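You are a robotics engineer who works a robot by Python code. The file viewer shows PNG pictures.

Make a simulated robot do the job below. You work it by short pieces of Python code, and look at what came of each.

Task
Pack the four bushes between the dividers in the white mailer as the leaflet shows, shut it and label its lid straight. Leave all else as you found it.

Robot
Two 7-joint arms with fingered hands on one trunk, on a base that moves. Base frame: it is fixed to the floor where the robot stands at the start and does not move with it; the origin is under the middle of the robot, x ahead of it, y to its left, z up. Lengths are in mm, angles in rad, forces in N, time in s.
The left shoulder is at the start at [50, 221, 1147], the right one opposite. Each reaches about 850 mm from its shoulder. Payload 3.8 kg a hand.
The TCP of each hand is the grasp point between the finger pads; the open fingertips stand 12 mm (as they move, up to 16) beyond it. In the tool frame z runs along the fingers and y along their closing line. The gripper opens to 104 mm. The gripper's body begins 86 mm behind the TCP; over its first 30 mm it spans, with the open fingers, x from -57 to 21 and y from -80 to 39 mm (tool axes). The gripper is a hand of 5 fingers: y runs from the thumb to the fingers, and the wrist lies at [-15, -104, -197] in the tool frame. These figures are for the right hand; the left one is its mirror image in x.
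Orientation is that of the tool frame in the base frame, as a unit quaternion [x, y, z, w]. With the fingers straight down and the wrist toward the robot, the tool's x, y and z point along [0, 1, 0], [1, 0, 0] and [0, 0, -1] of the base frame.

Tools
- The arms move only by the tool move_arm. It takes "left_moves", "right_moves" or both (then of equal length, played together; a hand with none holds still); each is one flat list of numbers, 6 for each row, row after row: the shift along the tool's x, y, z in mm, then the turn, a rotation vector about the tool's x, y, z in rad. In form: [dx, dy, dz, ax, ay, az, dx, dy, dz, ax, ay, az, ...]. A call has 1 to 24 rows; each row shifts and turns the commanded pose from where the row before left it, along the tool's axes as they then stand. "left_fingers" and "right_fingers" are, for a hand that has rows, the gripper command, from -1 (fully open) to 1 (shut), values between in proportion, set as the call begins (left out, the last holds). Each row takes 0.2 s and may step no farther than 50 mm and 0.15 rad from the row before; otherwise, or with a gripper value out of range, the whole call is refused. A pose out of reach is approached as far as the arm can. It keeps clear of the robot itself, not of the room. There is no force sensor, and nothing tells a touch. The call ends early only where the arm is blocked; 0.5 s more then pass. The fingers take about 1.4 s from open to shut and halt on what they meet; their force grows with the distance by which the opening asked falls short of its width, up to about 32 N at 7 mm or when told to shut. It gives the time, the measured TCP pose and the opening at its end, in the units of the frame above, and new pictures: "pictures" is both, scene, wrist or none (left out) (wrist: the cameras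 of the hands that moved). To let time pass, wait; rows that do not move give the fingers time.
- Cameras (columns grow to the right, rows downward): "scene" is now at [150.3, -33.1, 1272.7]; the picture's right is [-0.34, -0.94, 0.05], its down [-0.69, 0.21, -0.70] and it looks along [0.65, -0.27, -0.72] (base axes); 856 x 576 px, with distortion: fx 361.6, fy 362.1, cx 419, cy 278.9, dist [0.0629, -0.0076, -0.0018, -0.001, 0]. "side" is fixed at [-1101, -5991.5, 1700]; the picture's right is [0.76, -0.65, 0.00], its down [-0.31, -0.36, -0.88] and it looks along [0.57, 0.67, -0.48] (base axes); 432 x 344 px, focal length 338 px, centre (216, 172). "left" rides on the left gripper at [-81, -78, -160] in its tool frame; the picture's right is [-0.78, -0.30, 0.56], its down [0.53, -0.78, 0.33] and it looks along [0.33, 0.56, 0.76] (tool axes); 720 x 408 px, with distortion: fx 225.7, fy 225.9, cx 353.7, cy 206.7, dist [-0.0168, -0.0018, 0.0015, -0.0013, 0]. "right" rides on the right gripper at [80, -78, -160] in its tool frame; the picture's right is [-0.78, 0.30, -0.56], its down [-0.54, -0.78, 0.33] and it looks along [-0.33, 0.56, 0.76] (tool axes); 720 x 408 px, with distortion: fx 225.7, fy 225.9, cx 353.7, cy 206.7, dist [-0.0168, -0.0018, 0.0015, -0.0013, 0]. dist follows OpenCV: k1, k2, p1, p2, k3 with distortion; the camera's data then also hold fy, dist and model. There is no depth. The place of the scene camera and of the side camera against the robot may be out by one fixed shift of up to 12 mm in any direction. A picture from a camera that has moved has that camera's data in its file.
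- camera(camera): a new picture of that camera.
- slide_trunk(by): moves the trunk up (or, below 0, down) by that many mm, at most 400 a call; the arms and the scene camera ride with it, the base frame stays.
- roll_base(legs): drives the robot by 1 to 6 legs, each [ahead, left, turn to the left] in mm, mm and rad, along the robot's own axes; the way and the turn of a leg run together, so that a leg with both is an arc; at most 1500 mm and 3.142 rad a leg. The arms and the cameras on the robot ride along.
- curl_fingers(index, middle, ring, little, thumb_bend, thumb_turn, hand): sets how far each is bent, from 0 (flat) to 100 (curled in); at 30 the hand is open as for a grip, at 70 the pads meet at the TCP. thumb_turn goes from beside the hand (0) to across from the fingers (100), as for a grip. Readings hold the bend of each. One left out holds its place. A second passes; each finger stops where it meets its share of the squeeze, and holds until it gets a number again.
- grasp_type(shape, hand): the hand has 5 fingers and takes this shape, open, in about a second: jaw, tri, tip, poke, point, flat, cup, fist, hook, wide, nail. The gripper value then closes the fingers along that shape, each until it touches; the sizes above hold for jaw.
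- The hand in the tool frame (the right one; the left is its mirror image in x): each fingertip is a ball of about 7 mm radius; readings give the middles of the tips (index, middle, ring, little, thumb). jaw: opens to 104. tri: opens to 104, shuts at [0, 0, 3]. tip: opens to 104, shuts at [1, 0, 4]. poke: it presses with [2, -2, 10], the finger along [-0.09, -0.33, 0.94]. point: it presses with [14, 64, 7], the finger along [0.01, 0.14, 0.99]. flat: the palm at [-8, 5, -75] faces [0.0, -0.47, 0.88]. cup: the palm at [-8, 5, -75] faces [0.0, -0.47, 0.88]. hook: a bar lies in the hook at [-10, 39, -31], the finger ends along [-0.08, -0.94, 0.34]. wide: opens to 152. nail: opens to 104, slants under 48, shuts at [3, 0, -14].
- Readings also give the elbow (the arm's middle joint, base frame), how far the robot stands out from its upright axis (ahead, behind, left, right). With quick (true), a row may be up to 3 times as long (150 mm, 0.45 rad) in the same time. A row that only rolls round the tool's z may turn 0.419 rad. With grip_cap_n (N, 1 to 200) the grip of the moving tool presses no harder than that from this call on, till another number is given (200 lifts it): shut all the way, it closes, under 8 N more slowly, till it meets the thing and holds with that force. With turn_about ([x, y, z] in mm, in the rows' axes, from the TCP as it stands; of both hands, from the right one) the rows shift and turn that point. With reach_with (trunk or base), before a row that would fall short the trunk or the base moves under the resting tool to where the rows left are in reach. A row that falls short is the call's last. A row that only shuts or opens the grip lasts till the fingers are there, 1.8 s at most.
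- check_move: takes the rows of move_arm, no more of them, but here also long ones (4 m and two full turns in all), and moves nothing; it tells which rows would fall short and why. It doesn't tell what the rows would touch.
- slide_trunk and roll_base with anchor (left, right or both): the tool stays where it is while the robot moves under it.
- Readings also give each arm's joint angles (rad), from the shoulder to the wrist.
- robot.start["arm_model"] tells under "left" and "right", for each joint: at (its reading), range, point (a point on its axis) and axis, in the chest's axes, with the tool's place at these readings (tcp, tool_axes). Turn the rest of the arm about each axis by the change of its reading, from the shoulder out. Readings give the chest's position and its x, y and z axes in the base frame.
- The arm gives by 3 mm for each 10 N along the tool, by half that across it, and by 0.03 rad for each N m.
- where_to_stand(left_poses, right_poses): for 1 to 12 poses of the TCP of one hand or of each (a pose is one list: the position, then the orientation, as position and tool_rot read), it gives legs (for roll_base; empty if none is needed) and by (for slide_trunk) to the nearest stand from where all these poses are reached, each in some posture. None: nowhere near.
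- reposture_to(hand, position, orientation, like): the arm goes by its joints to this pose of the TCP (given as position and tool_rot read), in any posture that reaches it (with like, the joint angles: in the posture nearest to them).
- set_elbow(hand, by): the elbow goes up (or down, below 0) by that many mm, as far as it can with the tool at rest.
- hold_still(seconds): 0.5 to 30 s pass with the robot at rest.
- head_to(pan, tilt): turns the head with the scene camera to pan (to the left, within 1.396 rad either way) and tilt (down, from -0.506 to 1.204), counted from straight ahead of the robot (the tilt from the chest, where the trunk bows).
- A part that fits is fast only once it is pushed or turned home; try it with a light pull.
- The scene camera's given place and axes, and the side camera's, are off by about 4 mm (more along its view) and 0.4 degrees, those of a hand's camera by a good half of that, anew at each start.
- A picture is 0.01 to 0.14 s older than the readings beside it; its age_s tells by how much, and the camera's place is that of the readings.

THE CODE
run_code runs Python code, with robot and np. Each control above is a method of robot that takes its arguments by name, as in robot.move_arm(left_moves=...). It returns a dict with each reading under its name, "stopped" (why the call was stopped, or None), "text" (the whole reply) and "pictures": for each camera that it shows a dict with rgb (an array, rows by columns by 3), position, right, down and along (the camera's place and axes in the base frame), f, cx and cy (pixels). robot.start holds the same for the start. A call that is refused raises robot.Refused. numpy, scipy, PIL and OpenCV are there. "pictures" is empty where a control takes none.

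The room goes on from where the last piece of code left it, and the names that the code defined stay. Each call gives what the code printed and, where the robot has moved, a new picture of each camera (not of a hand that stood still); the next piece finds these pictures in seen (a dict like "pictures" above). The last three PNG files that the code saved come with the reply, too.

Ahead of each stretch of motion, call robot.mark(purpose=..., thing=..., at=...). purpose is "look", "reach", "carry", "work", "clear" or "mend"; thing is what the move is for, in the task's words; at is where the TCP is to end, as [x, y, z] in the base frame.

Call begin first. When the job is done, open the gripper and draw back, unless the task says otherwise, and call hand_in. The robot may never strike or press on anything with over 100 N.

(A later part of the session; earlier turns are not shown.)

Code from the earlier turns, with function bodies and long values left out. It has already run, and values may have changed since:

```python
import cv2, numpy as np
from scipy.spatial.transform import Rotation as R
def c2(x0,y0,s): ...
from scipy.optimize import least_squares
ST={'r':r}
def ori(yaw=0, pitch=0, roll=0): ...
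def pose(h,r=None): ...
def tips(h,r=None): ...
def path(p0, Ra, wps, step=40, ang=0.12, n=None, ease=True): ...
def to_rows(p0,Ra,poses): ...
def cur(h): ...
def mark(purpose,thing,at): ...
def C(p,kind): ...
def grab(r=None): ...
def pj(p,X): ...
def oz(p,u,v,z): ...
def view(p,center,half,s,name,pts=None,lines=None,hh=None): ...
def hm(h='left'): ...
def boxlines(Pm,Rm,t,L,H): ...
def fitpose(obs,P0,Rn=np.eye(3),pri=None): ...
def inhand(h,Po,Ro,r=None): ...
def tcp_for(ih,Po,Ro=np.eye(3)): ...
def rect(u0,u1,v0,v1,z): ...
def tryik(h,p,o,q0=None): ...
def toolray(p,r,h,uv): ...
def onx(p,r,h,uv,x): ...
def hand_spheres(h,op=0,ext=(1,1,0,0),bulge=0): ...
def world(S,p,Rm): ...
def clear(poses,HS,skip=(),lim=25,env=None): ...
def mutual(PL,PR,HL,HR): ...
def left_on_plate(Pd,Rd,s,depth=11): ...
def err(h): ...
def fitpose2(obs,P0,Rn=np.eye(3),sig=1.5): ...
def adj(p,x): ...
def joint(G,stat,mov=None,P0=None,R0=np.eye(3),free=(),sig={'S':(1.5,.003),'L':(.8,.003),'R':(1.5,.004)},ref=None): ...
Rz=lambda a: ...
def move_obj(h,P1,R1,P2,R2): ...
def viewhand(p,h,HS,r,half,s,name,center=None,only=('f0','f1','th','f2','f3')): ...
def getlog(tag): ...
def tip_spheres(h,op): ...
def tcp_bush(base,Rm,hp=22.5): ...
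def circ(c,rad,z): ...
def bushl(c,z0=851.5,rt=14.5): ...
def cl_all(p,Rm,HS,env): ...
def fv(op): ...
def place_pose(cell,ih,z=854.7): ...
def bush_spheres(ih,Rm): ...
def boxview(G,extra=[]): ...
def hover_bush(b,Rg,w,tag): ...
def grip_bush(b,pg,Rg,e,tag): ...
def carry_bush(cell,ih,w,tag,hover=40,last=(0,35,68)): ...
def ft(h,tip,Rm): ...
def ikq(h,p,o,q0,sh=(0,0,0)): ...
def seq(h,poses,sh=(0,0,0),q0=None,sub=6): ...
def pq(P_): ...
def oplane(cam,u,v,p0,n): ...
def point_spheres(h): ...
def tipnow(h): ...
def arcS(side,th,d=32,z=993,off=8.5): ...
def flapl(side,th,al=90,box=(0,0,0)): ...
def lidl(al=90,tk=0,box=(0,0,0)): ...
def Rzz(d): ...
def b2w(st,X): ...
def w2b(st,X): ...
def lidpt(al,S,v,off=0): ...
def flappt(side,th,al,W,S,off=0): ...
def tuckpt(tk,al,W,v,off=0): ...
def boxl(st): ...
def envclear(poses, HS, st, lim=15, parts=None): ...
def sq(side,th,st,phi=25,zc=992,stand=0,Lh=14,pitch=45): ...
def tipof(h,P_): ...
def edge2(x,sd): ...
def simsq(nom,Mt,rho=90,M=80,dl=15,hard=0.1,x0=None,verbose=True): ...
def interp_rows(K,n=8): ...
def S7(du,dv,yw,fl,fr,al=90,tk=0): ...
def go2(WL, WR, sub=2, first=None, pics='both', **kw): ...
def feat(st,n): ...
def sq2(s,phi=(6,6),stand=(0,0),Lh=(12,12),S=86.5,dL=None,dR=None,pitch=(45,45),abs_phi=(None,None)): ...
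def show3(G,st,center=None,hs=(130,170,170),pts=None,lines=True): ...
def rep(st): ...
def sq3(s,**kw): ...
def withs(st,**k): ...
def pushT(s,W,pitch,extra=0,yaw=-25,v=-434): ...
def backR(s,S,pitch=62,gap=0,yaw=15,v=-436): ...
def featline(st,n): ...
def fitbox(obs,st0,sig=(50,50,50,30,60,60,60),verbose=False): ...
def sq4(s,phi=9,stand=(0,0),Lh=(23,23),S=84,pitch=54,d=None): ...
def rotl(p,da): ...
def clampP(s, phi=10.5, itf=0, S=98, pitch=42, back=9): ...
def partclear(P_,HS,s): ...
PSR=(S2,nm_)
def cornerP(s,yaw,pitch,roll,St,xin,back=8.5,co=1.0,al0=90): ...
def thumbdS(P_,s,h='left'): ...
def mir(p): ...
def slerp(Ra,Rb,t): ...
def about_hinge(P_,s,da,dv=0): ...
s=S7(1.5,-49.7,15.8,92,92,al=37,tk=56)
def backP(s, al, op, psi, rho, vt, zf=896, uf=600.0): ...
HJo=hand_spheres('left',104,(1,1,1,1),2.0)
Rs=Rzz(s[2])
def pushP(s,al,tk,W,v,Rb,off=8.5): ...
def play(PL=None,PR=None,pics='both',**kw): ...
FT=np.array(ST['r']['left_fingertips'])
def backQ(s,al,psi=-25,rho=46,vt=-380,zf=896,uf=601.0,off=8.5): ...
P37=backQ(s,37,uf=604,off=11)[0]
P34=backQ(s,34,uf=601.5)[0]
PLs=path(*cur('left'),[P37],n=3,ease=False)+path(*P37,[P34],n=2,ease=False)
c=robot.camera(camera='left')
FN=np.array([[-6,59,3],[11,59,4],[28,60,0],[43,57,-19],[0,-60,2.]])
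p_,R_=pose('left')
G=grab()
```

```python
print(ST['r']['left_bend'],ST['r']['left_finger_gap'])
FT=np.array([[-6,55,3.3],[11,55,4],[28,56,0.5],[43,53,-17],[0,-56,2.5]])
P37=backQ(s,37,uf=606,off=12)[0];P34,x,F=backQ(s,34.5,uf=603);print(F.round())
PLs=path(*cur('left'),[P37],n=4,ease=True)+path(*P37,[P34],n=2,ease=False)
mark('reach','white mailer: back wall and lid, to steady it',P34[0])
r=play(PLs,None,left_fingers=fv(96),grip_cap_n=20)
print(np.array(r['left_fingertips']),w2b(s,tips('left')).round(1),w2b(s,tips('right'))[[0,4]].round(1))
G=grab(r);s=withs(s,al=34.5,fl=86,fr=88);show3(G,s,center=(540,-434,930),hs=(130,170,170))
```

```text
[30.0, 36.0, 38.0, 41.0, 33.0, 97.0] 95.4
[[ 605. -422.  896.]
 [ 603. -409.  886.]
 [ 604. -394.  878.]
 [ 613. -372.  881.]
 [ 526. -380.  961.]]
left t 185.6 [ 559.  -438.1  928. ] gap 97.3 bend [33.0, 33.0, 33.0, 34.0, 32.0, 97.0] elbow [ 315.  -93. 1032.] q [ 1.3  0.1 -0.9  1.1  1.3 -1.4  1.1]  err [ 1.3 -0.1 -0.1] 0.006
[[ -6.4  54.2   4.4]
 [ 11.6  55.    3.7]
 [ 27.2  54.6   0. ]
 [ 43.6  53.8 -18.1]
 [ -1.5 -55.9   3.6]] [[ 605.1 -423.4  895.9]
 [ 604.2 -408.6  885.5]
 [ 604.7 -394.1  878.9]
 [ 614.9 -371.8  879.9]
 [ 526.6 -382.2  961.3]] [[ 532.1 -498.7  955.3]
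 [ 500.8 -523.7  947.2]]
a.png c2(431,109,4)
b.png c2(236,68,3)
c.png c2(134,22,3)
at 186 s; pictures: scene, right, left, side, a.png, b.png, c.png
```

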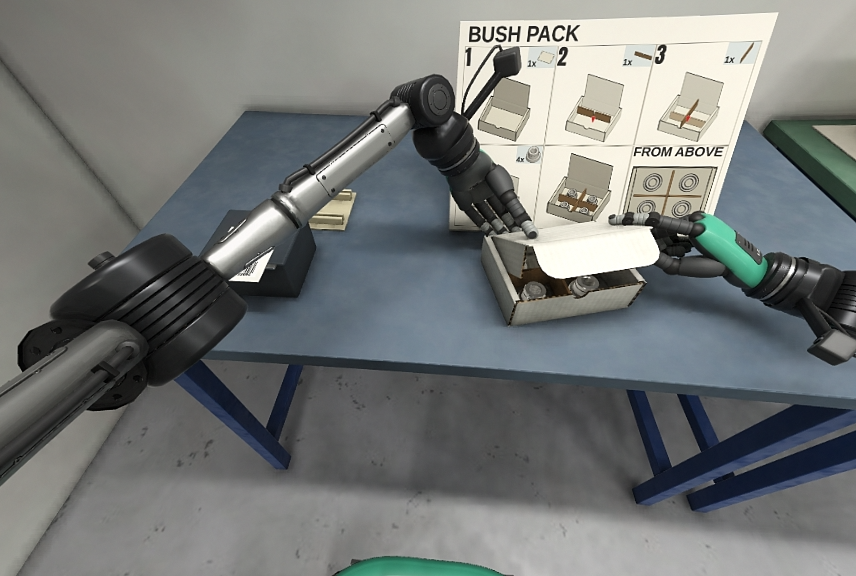

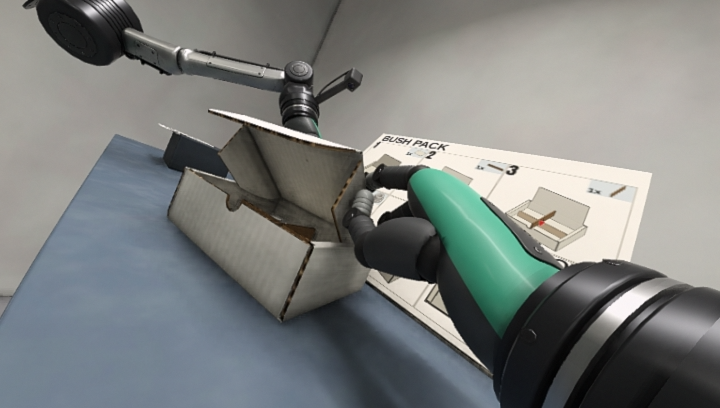

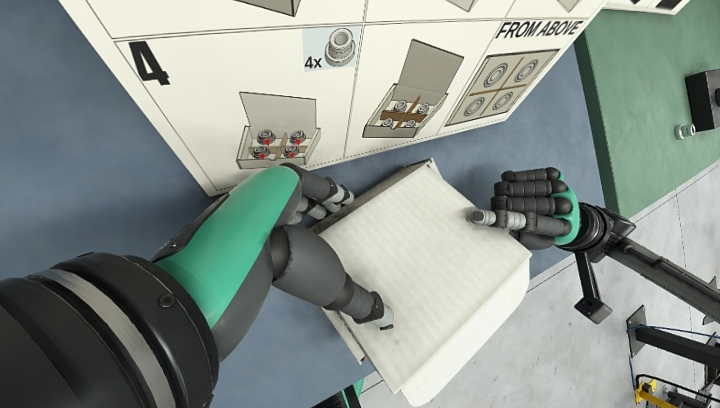

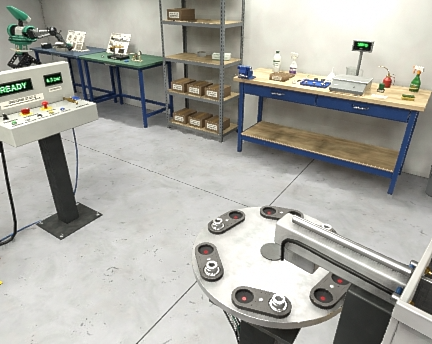

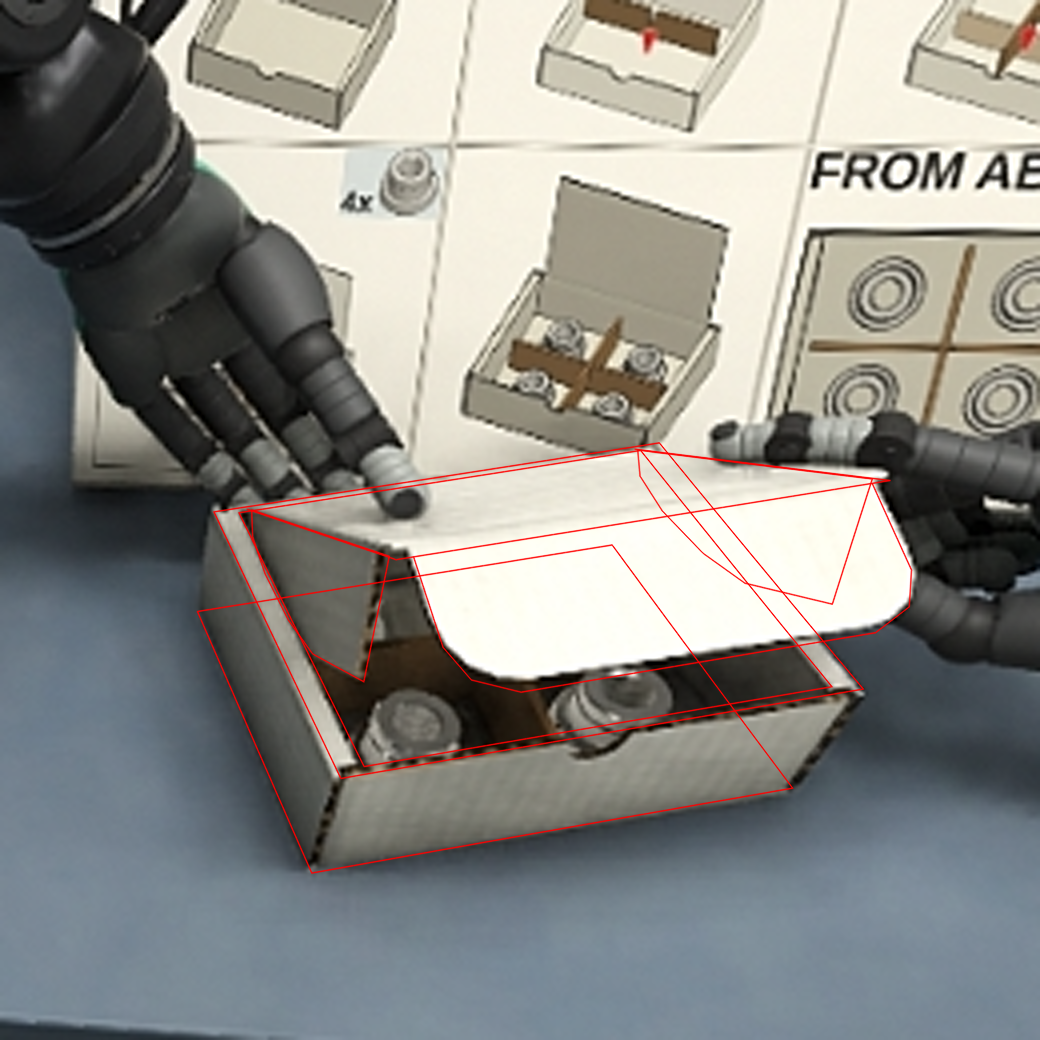

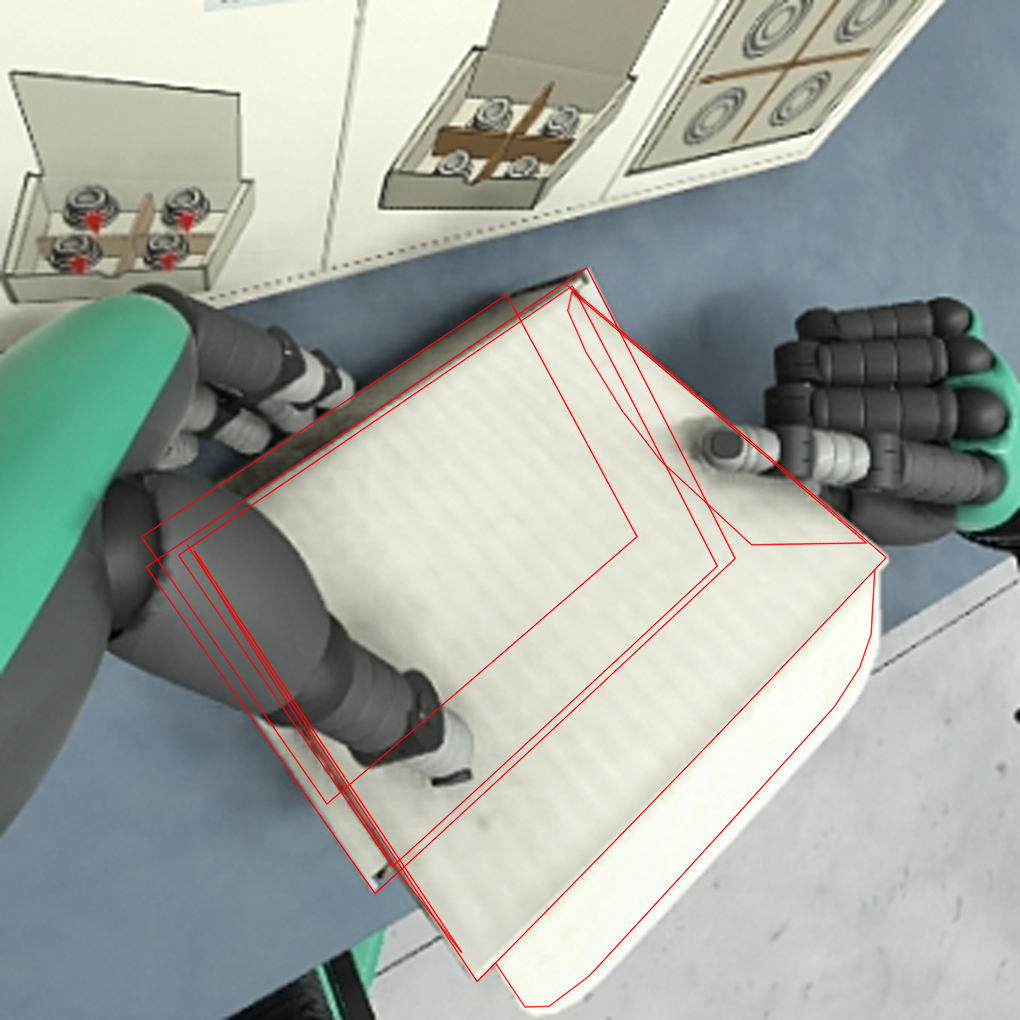

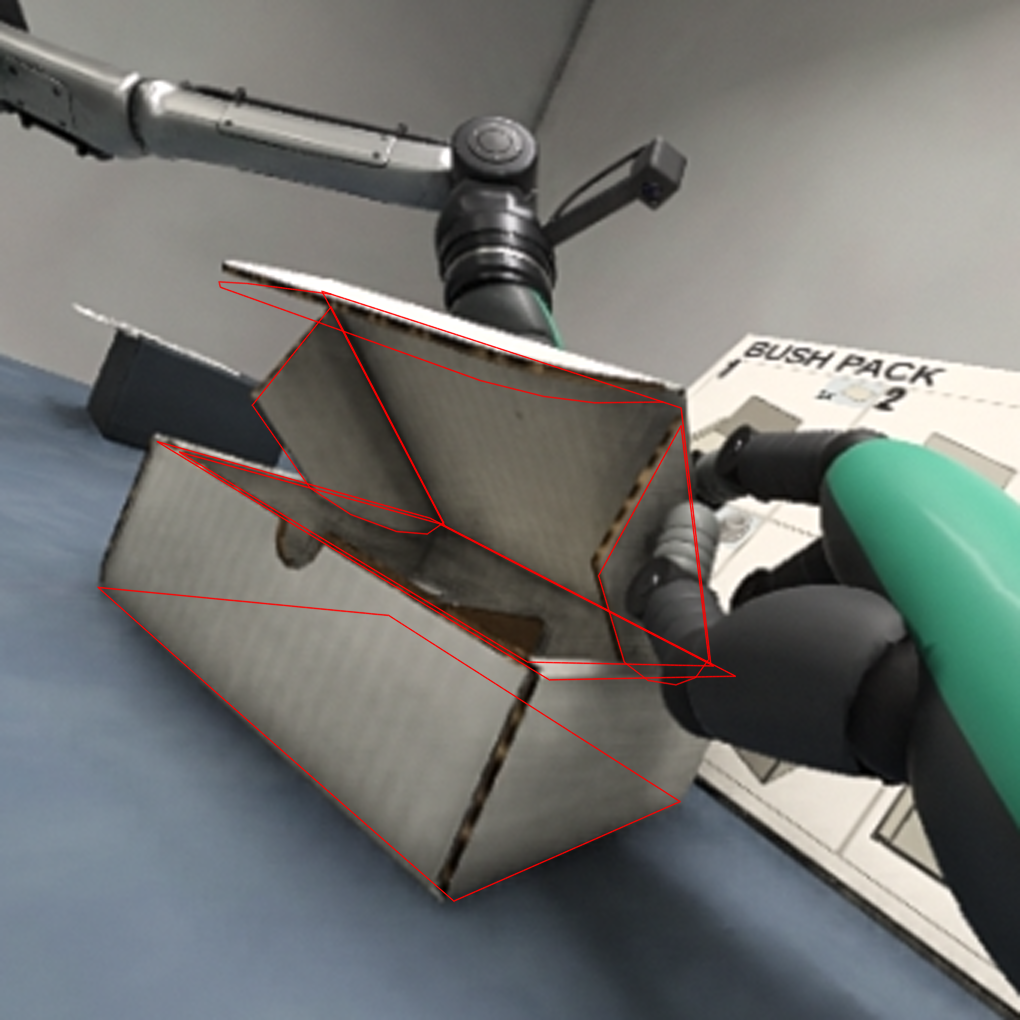

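```python
s=withs(s,al=36)
FT=np.array(ST['r']['left_fingertips'])
pR,RR=cur('right');tR=tipof('right',(pR,RR))
Rb=ori(28,28,0);Rw=Rs@Rb
print('turn',np.degrees(R.from_matrix(RR.T@Rw).magnitude()))
AL1=31
end=pushP(s,AL1,56,38,-425,Rb,off=14);print(w2b(s,tipof('right',end)))
best=[]
for a1 in ((2,-14,7),(0,-10,10)):
  for a2 in ((500,-535,985),(505,-525,995),(490,-540,990),(510,-515,1000)):
    for f2 in (0.2,0.35,0.5):
      for a3 in ((445,-490,992),(440,-480,985),(455,-480,1000)):
        W=[ft('right',tR+Rs@np.array(a1,float),RR),ft('right',b2w(s,a2),slerp(RR,Rw,f2)),ft('right',b2w(s,a3),slerp(RR,Rw,0.8)),end]
        P=path(pR,RR,W,step=35,ang=0.13)
        c=min(min([v[0] for v in envclear(P[2:-1],PSR,withs(s,al=a_),lim=20).values()]+[20]) for a_ in (33,))
        best.append((c,len(P),a1,a2,f2,a3))
best.sort(key=lambda b:(-min(b[0],11),b[1]));print(best[:6])
```

```text
turn 33.16219974900617
[ 444.2 -425.   966.5]
[(13.2, 7, (2, -14, 7), (505, -525, 995), 0.35, (455, -480, 1000)), (13.0, 7, (2, -14, 7), (510, -515, 1000), 0.35, (455, -480, 1000)), (13.0, 7, (0, -10, 10), (505, -525, 995), 0.35, (455, -480, 1000)), (12.9, 7, (0, -10, 10), (510, -515, 1000), 0.35, (455, -480, 1000)), (12.1, 8, (2, -14, 7), (500, -535, 985), 0.2, (455, -480, 1000)), (12.1, 8, (2, -14, 7), (500, -535, 985), 0.35, (455, -480, 1000))]
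at 186 s; pictures: none, as the robot has not moved
```

```python
W=[ft('right',tR+Rs@np.array((2,-14,7.)),RR),ft('right',b2w(s,(502,-530,992)),slerp(RR,Rw,0.35)),ft('right',b2w(s,(452,-480,998)),slerp(RR,Rw,0.8)),end]
PRs=path(pR,RR,W,step=28,ang=0.11);N=len(PRs)
def backR(al,**k): return backQ(s,al,off=6.8,**k)[0]
PLk=backR(32,uf=601,vt=-381)
PLs=[cur('left')]*2+path(*cur('left'),[PLk],n=N-4,ease=True);PLs+=[PLs[-1]]*2
for i,P_ in enumerate(PRs): print(i,{k:v[:2] for k,v in envclear([P_],PSR,withs(s,al=np.interp(i,[1,N-3],[36,32])),lim=12).items()})
ck=robot.check_move(left_moves=to_rows(*cur('left'),PLs),right_moves=to_rows(pR,RR,PRs))['text'];print(ck[:200])
if ck.startswith('every row'):
    mark('reach','tuck flap of the lid',end[0])
    r=play(PLs,PRs,grip_cap_n=20)
    print(w2b(s,tips('left')).round(1),w2b(s,tips('right'))[[0,4]].round(1))
    G=grab(r);s=withs(s,al=32);show3(G,s,center=(510,-434,930),hs=(130,170,170))
```

```text
0 {'lid': (7.6, 'tip'), 'flapR': (7.6, 'tip')}
1 {}
2 {}
3 {}
4 {}
5 {}
6 {}
7 {}
8 {'tuck': (3.8, 'tip')}
every row is in reach
left fingertips at the last pose, as now bent (base frame): [[699.0, -270.0, 896.0], [692.0, -259.0, 886.0], [685.0, -246.0, 879.0], [682.0, -222.0, 880.0], [609.0, -277.0, 958.0
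left t 187.9 [ 555.3 -438.4  927.6] gap 94.9 bend [33.0, 33.0, 33.0, 34.0, 35.0, 97.0] elbow [ 314.  -86. 1032.] q [ 1.2  0.2 -0.9  1.1  1.3 -1.3  1.1]  err [1.  0.2 1.2] 0.007
right t 187.9 [ 415.  -547.7  936.7] gap 96.1 bend [29.0, 100.0, 100.0, 100.0, 98.0, 87.0] elbow [  69. -821. 1265.] q [ 0.2  2.  -0.5  2.4  1.1  0.2  0.4]  err [-1.1 -1.2 -0.3] 0.009
[[ 602.4 -423.4  897.1]
 [ 601.8 -408.8  886.5]
 [ 602.6 -394.4  879.6]
 [ 612.8 -372.2  880.6]
 [ 523.  -379.6  960.1]] [[ 441.7 -426.7  965.9]
 [ 404.6 -441.4  975.5]]
a.png c2(441,124,4)
b.png c2(251,68,3)
c.png c2(194,35,3)
at 188 s; pictures: scene, right, left, side, a.png, b.png, c.png
```

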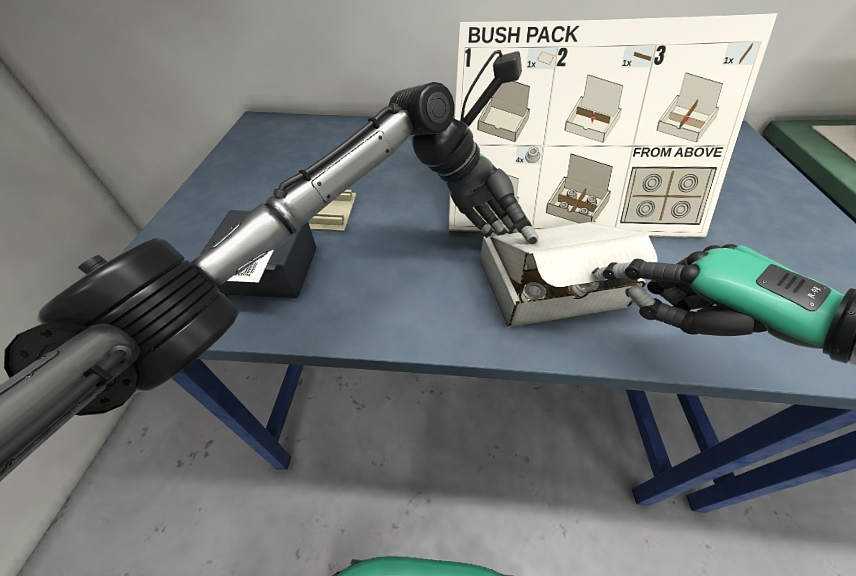

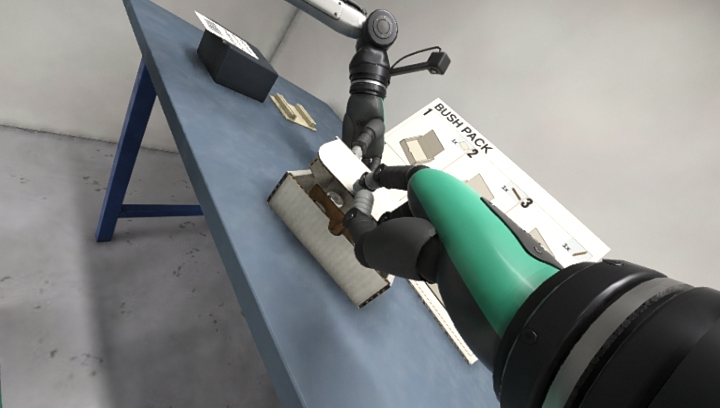

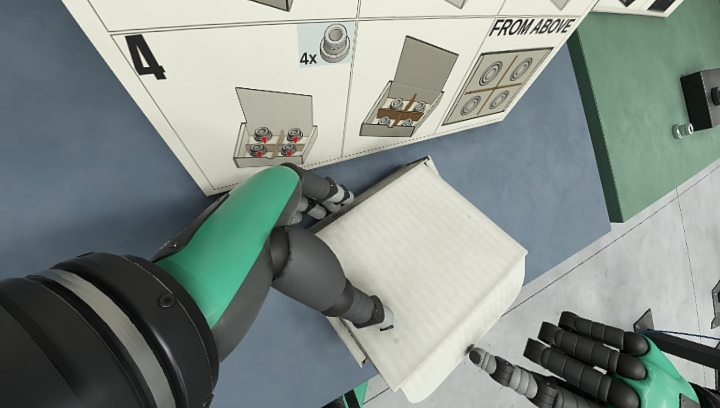

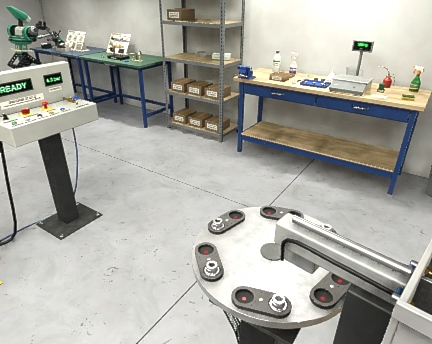

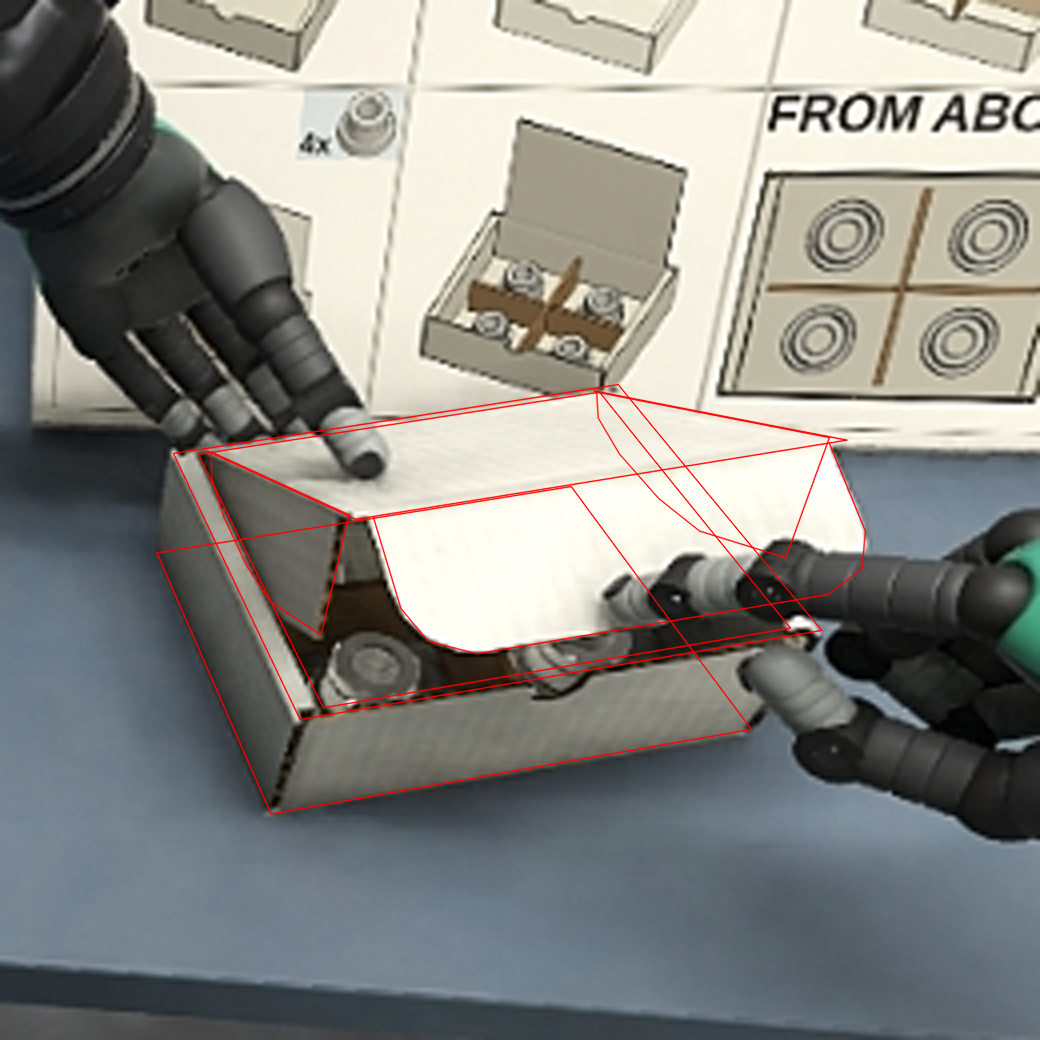

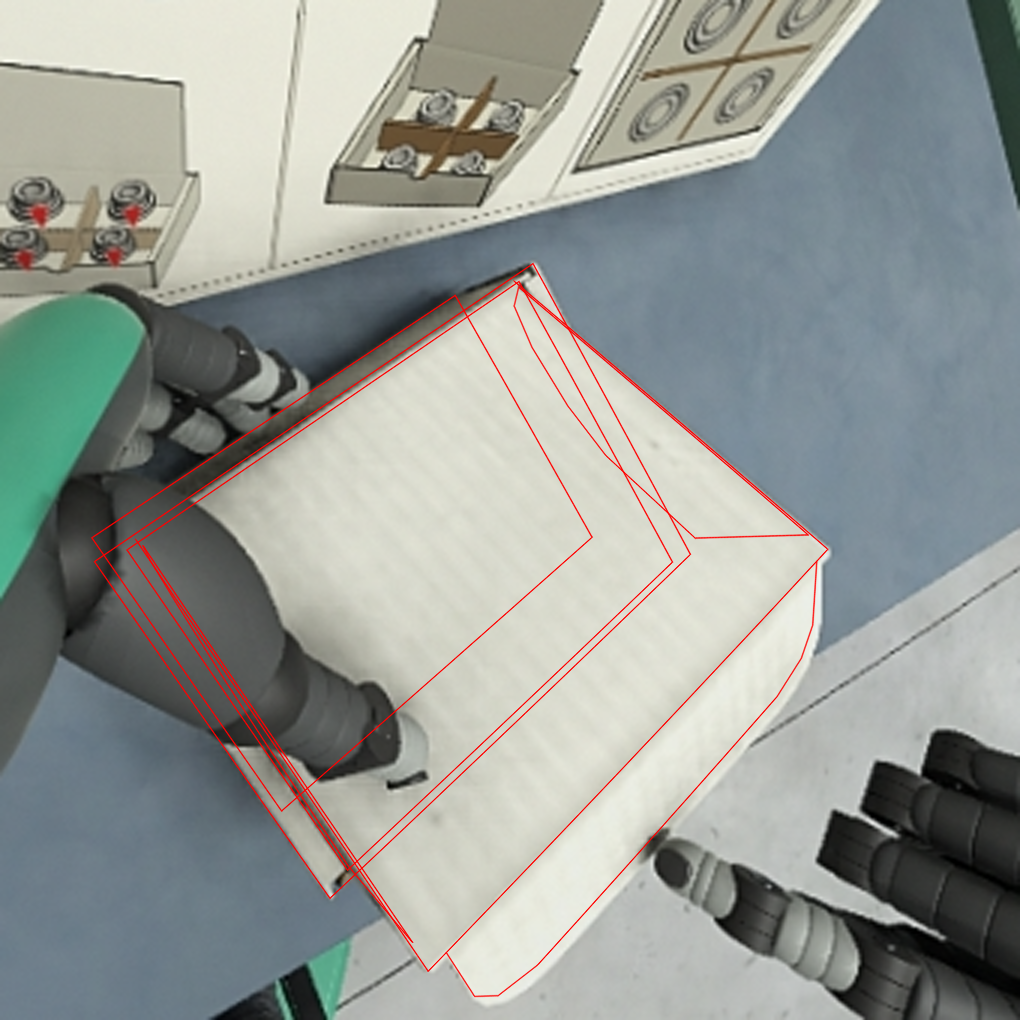

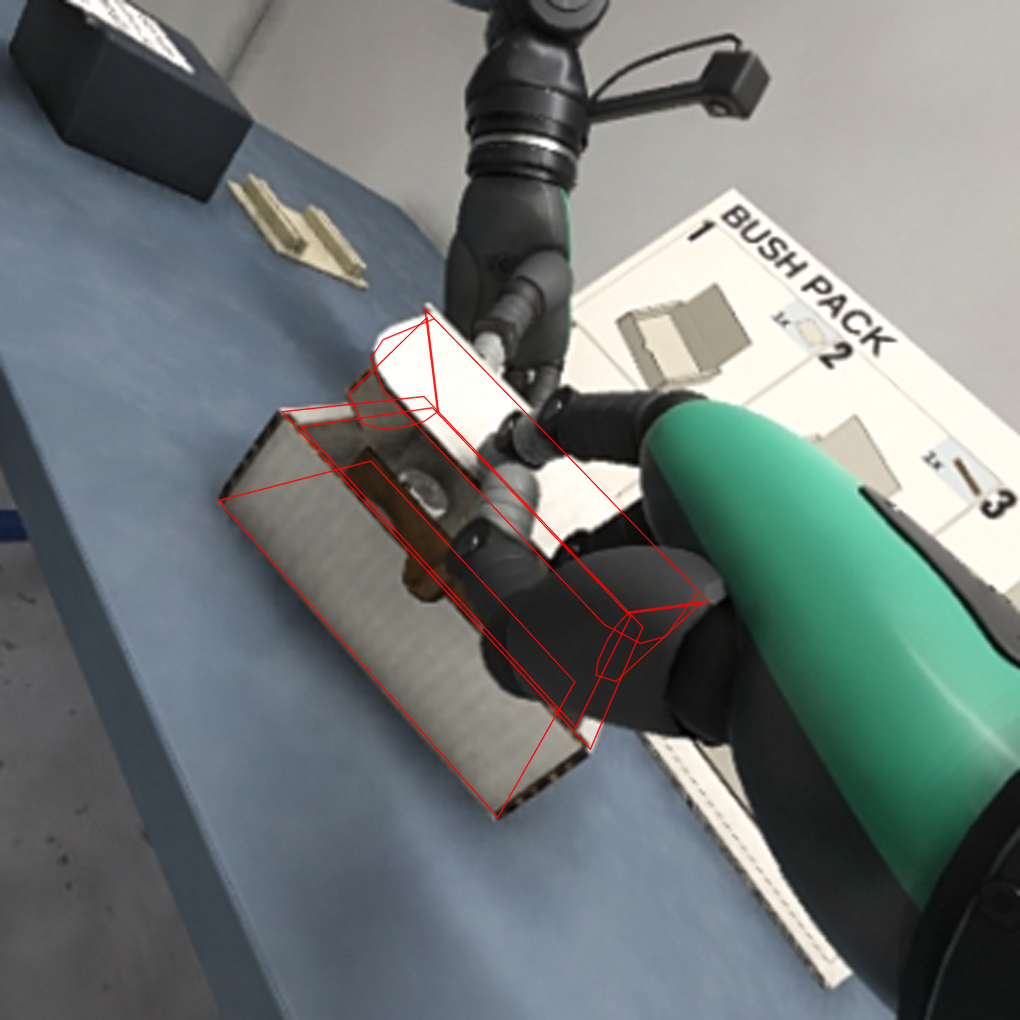

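```python
K=[(32,58,36,0),(31,68,35,0),(30,78,33.8,0),(29,87,32.7,0),(28,95,31.7,0),(27,102,30.8,0),(26.3,107,30.2,0),(26,110,30,0)]
cR=Rs@np.array([2.0,1.0,0.3])
def pR_(al,tk,W,off=8.0,v=-424):
    P_=pushP(s,al,tk,W,v,Rb,off=off);return (P_[0]+cR,P_[1])
PRs=[pR_(a,t,w) for a,t,w,_ in K];PLs=[backR(a,uf=600.5,vt=-381) for a,t,w,_ in K]
for (a,t,w,_),P_ in zip(K,PRs): print(a,t,w2b(s,tipof('right',P_)).round(1),partclear(P_,PSR,withs(s,al=a,tk=t)),tuckpt(t,a,46,0)[[0,2]].round(1))
mark('work','tuck flap of the lid: fold it in',PRs[-1][0])
r=play(PLs,PRs)
print(w2b(s,tips('left')).round(1),w2b(s,tips('right'))[[0,4]].round(1))
G=grab(r);s=withs(s,al=26,tk=104);show3(G,s,center=(500,-434,920),hs=(110,150,130))
```

```text
32 58 [ 451.8 -423.   963.4] {'tip-tuck': -0.9, 'f0-tuck': 6.0} [444.3 951.6]
31 68 [ 453.8 -423.   955.5] {'tip-tuck': -1.4, 'f0-tuck': 5.4} [447.8 942.2]
30 78 [ 456.9 -423.   948.5] {'tip-tuck': -1.8, 'f0-tuck': 5.0} [452.7 933.8]
29 87 [ 460.3 -423.   942.9] {'tip-tuck': -2.0, 'f0-tuck': 4.2} [458.  927.1]
28 95 [ 463.6 -423.   938.4] {'tip-tuck': -2.0, 'f0-tuck': 3.5} [463.4 921.8]
27 102 [ 466.6 -423.   934.9] {'tip-tuck': -2.0, 'f0-tuck': 2.9} [468.4 917.8]
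26.3 107 [ 468.9 -423.   932.7] {'tip-tuck': -2.2, 'f0-tuck': 2.3} [472.2 915.5]
26 110 [ 470.3 -423.   931.6] {'tip-tuck': -2.2, 'f0-tuck': 1.9} [474.5 914.5]
left t 190.1 [ 551.  -439.9  922.2] gap 92.5 bend [33.0, 33.0, 33.0, 34.0, 37.0, 98.0] elbow [ 312.  -75. 1022.] q [ 1.2  0.2 -1.   1.2  1.3 -1.2  1.1]  err [-0.5  0.6 -0.5] 0.004
right t 190.1 [ 439.  -539.2  902.4] gap 0.0 bend [29.0, 100.0, 100.0, 100.0, 98.0, 87.0] elbow [  90. -839. 1201.] q [-0.1  1.8 -0.3  2.3  1.1  0.1  0.3]  err [-1.7 -1.7  0.3] 0.010
[[ 601.4 -424.   894.3]
 [ 600.4 -411.2  884.2]
 [ 601.7 -395.8  877.2]
 [ 611.7 -373.6  878.3]
 [ 518.5 -381.   947.9]] [[ 466.9 -425.1  931.8]
 [ 429.8 -439.8  941.2]]
a.png c2(462,155,5)
b.png c2(274,108,3)
c.png c2(238,67,4)
at 190 s; pictures: scene, right, left, side, a.png, b.png, c.png
```

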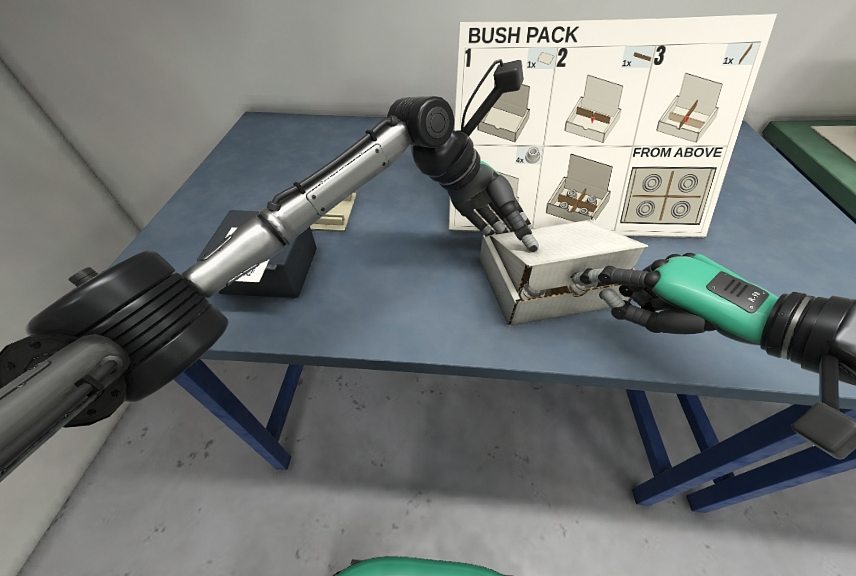

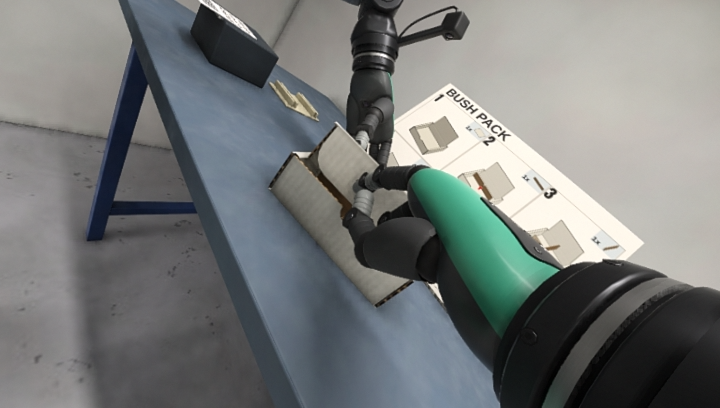

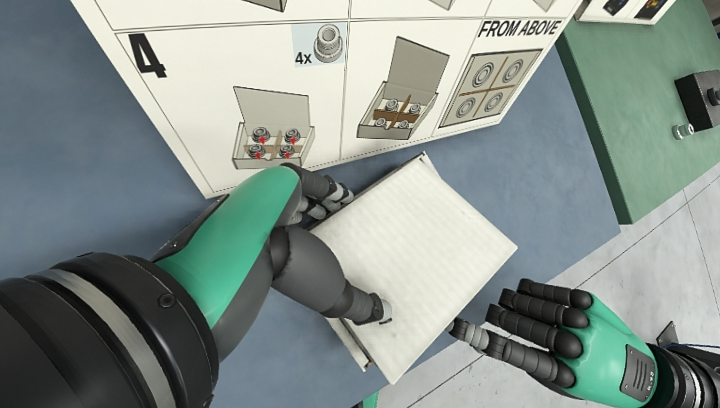

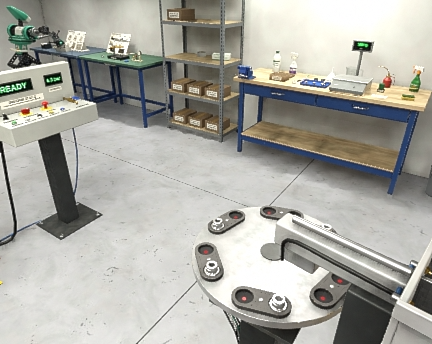

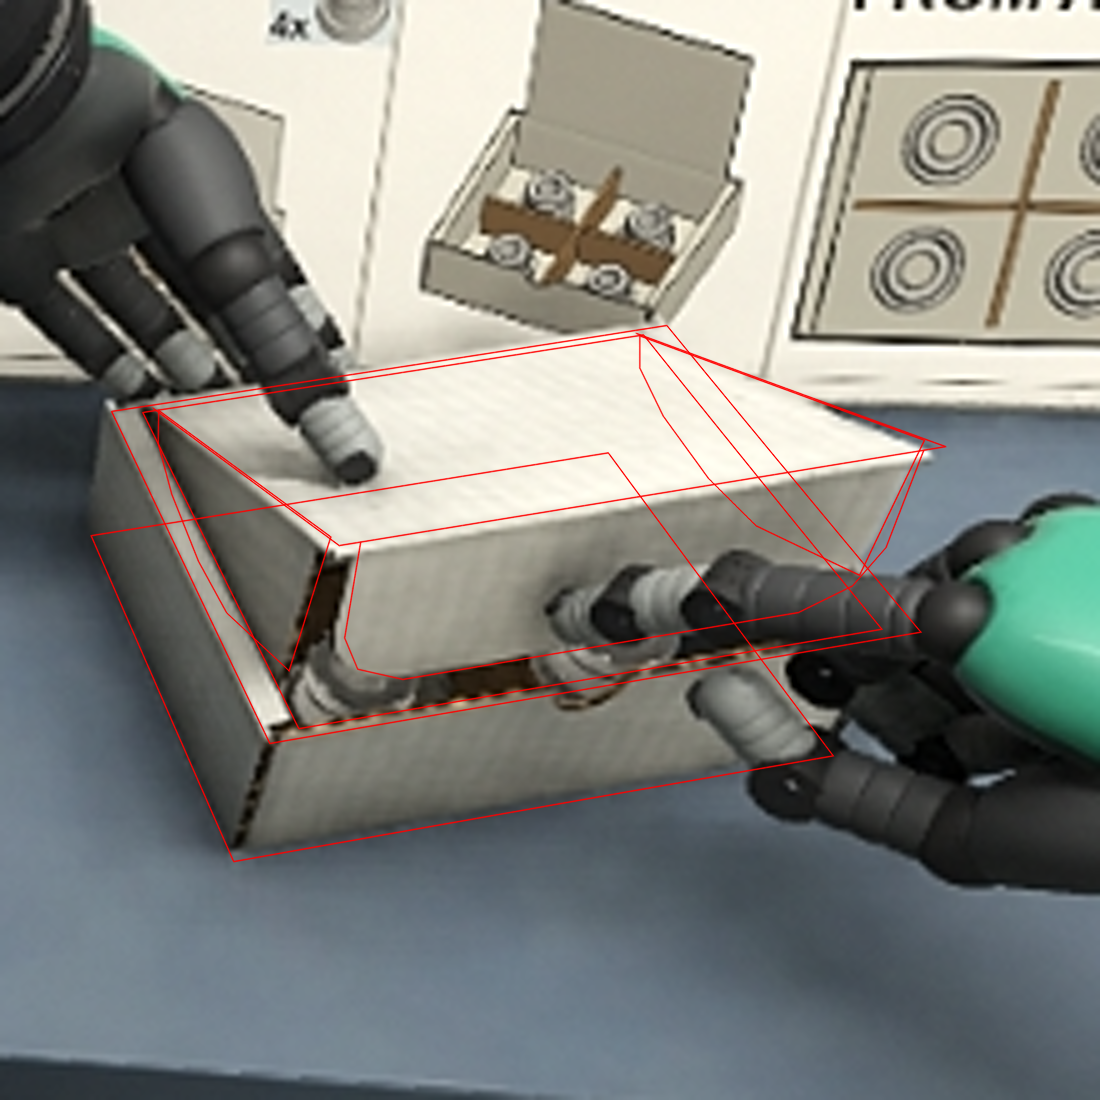

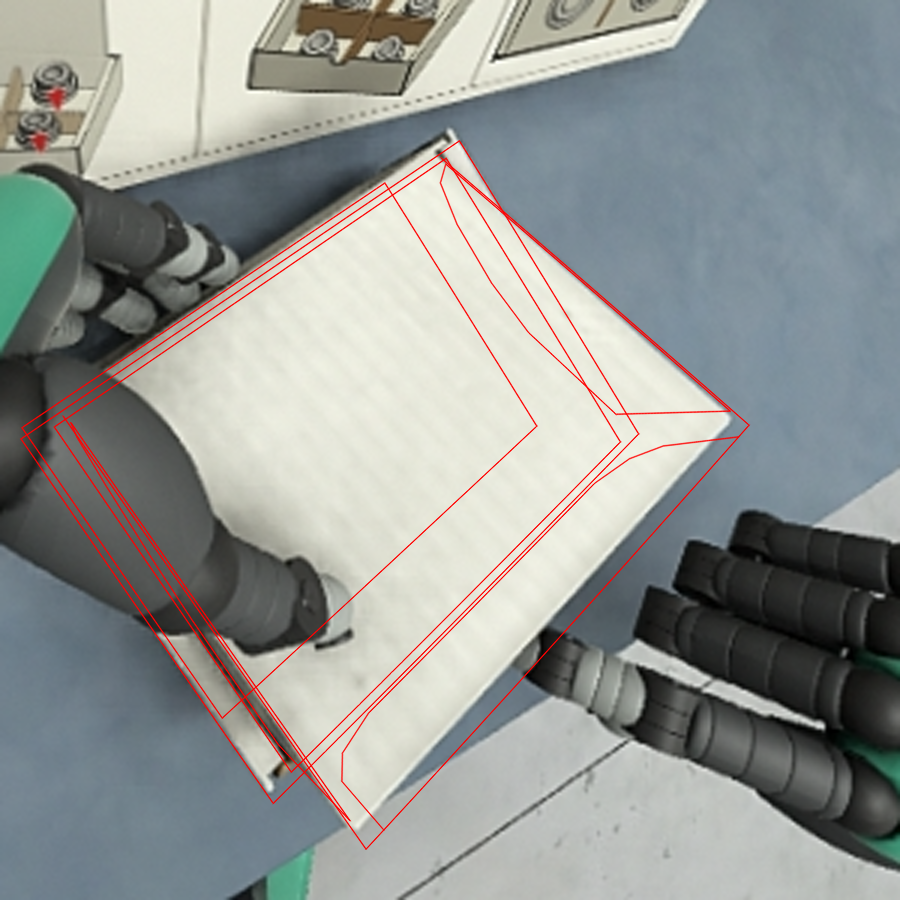

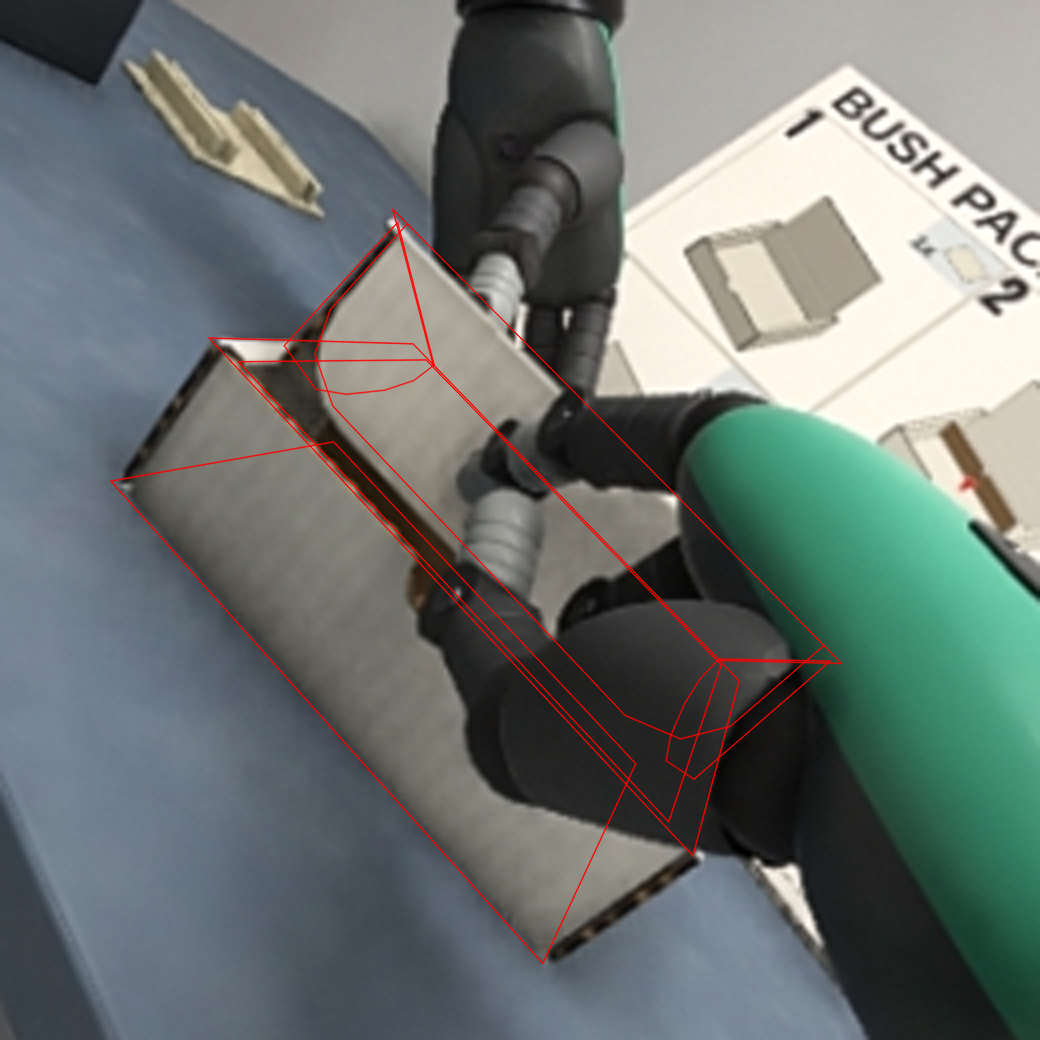

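```python
a=c2(462,155,5);b=c2(274,108,3);c=c2(238,67,4)
obs={'S':(G['S'],{'FLt':a(270,735),'FLb':a(234,850),'BLt':a(106,402),'lidTL':a(331,555),'lidTR':a(932,457),'tuckE1':a(440,672),'tuckE2':a(500,660)}),
'L':(G['L'],{'BRt':b(452,130),'FLt':b(270,790),'lidTL':b(357,829),'lidTR':b(730,418)}),
'R':(G['R'],{'FLt':c(216,345),'FLb':c(122,485),'FRt':c(700,857),'FRb':c(548,962),'lidTL':c(388,222),'tuckE1':c(345,432),'tuckE2':c(400,492),'tuckE3':c(440,535)})}
s2=fitbox(obs,s,verbose=True)
print(tuckpt(s2[6],s2[3],46,0),w2b(s2,tips('right'))[0],w2b(s2,tips('left')).round(1))
show3(G,s2,center=(490,-434,915),hs=(90,150,110))
```

```text
state du,dv,yaw,lid,flapL,flapR,tuck [  2.7 -51.2  16.1  24.1  86.   88.  106.8] shifts [-2.1 -0.4 -2.3 -0.7  0.4 -0.1] rms 0.65
[-1.  -0.6 -0.2  0.1  0.1  1.5  0.8  0.3  0.9 -0.2  0.2 -0.1 -1.5 -0.3 -0.9 -0.7 -0.6 -0.7  1.1  1.5  1.2  0.6 -0.6 -0.2  1.4 -0.3  0.6  0.3 -0.5
 -0.2 -0.2 -0.7 -0.1  0.8 -0.4 -0.1  0.1  0.1 -0.   0.  -0.   0.  -0.   0.   0.   0. ]
[471.8   0.  910.8] [ 466.3 -423.   931.8] [[ 600.7 -422.6  894.3]
 [ 599.7 -409.8  884.2]
 [ 601.1 -394.4  877.2]
 [ 611.3 -372.2  878.3]
 [ 518.  -379.3  947.9]]
a.png c2(485,182,6)
b.png c2(277,108,3)
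c.png c2(254,93,5)
at 190 s; pictures: a.png, b.png, c.png
```

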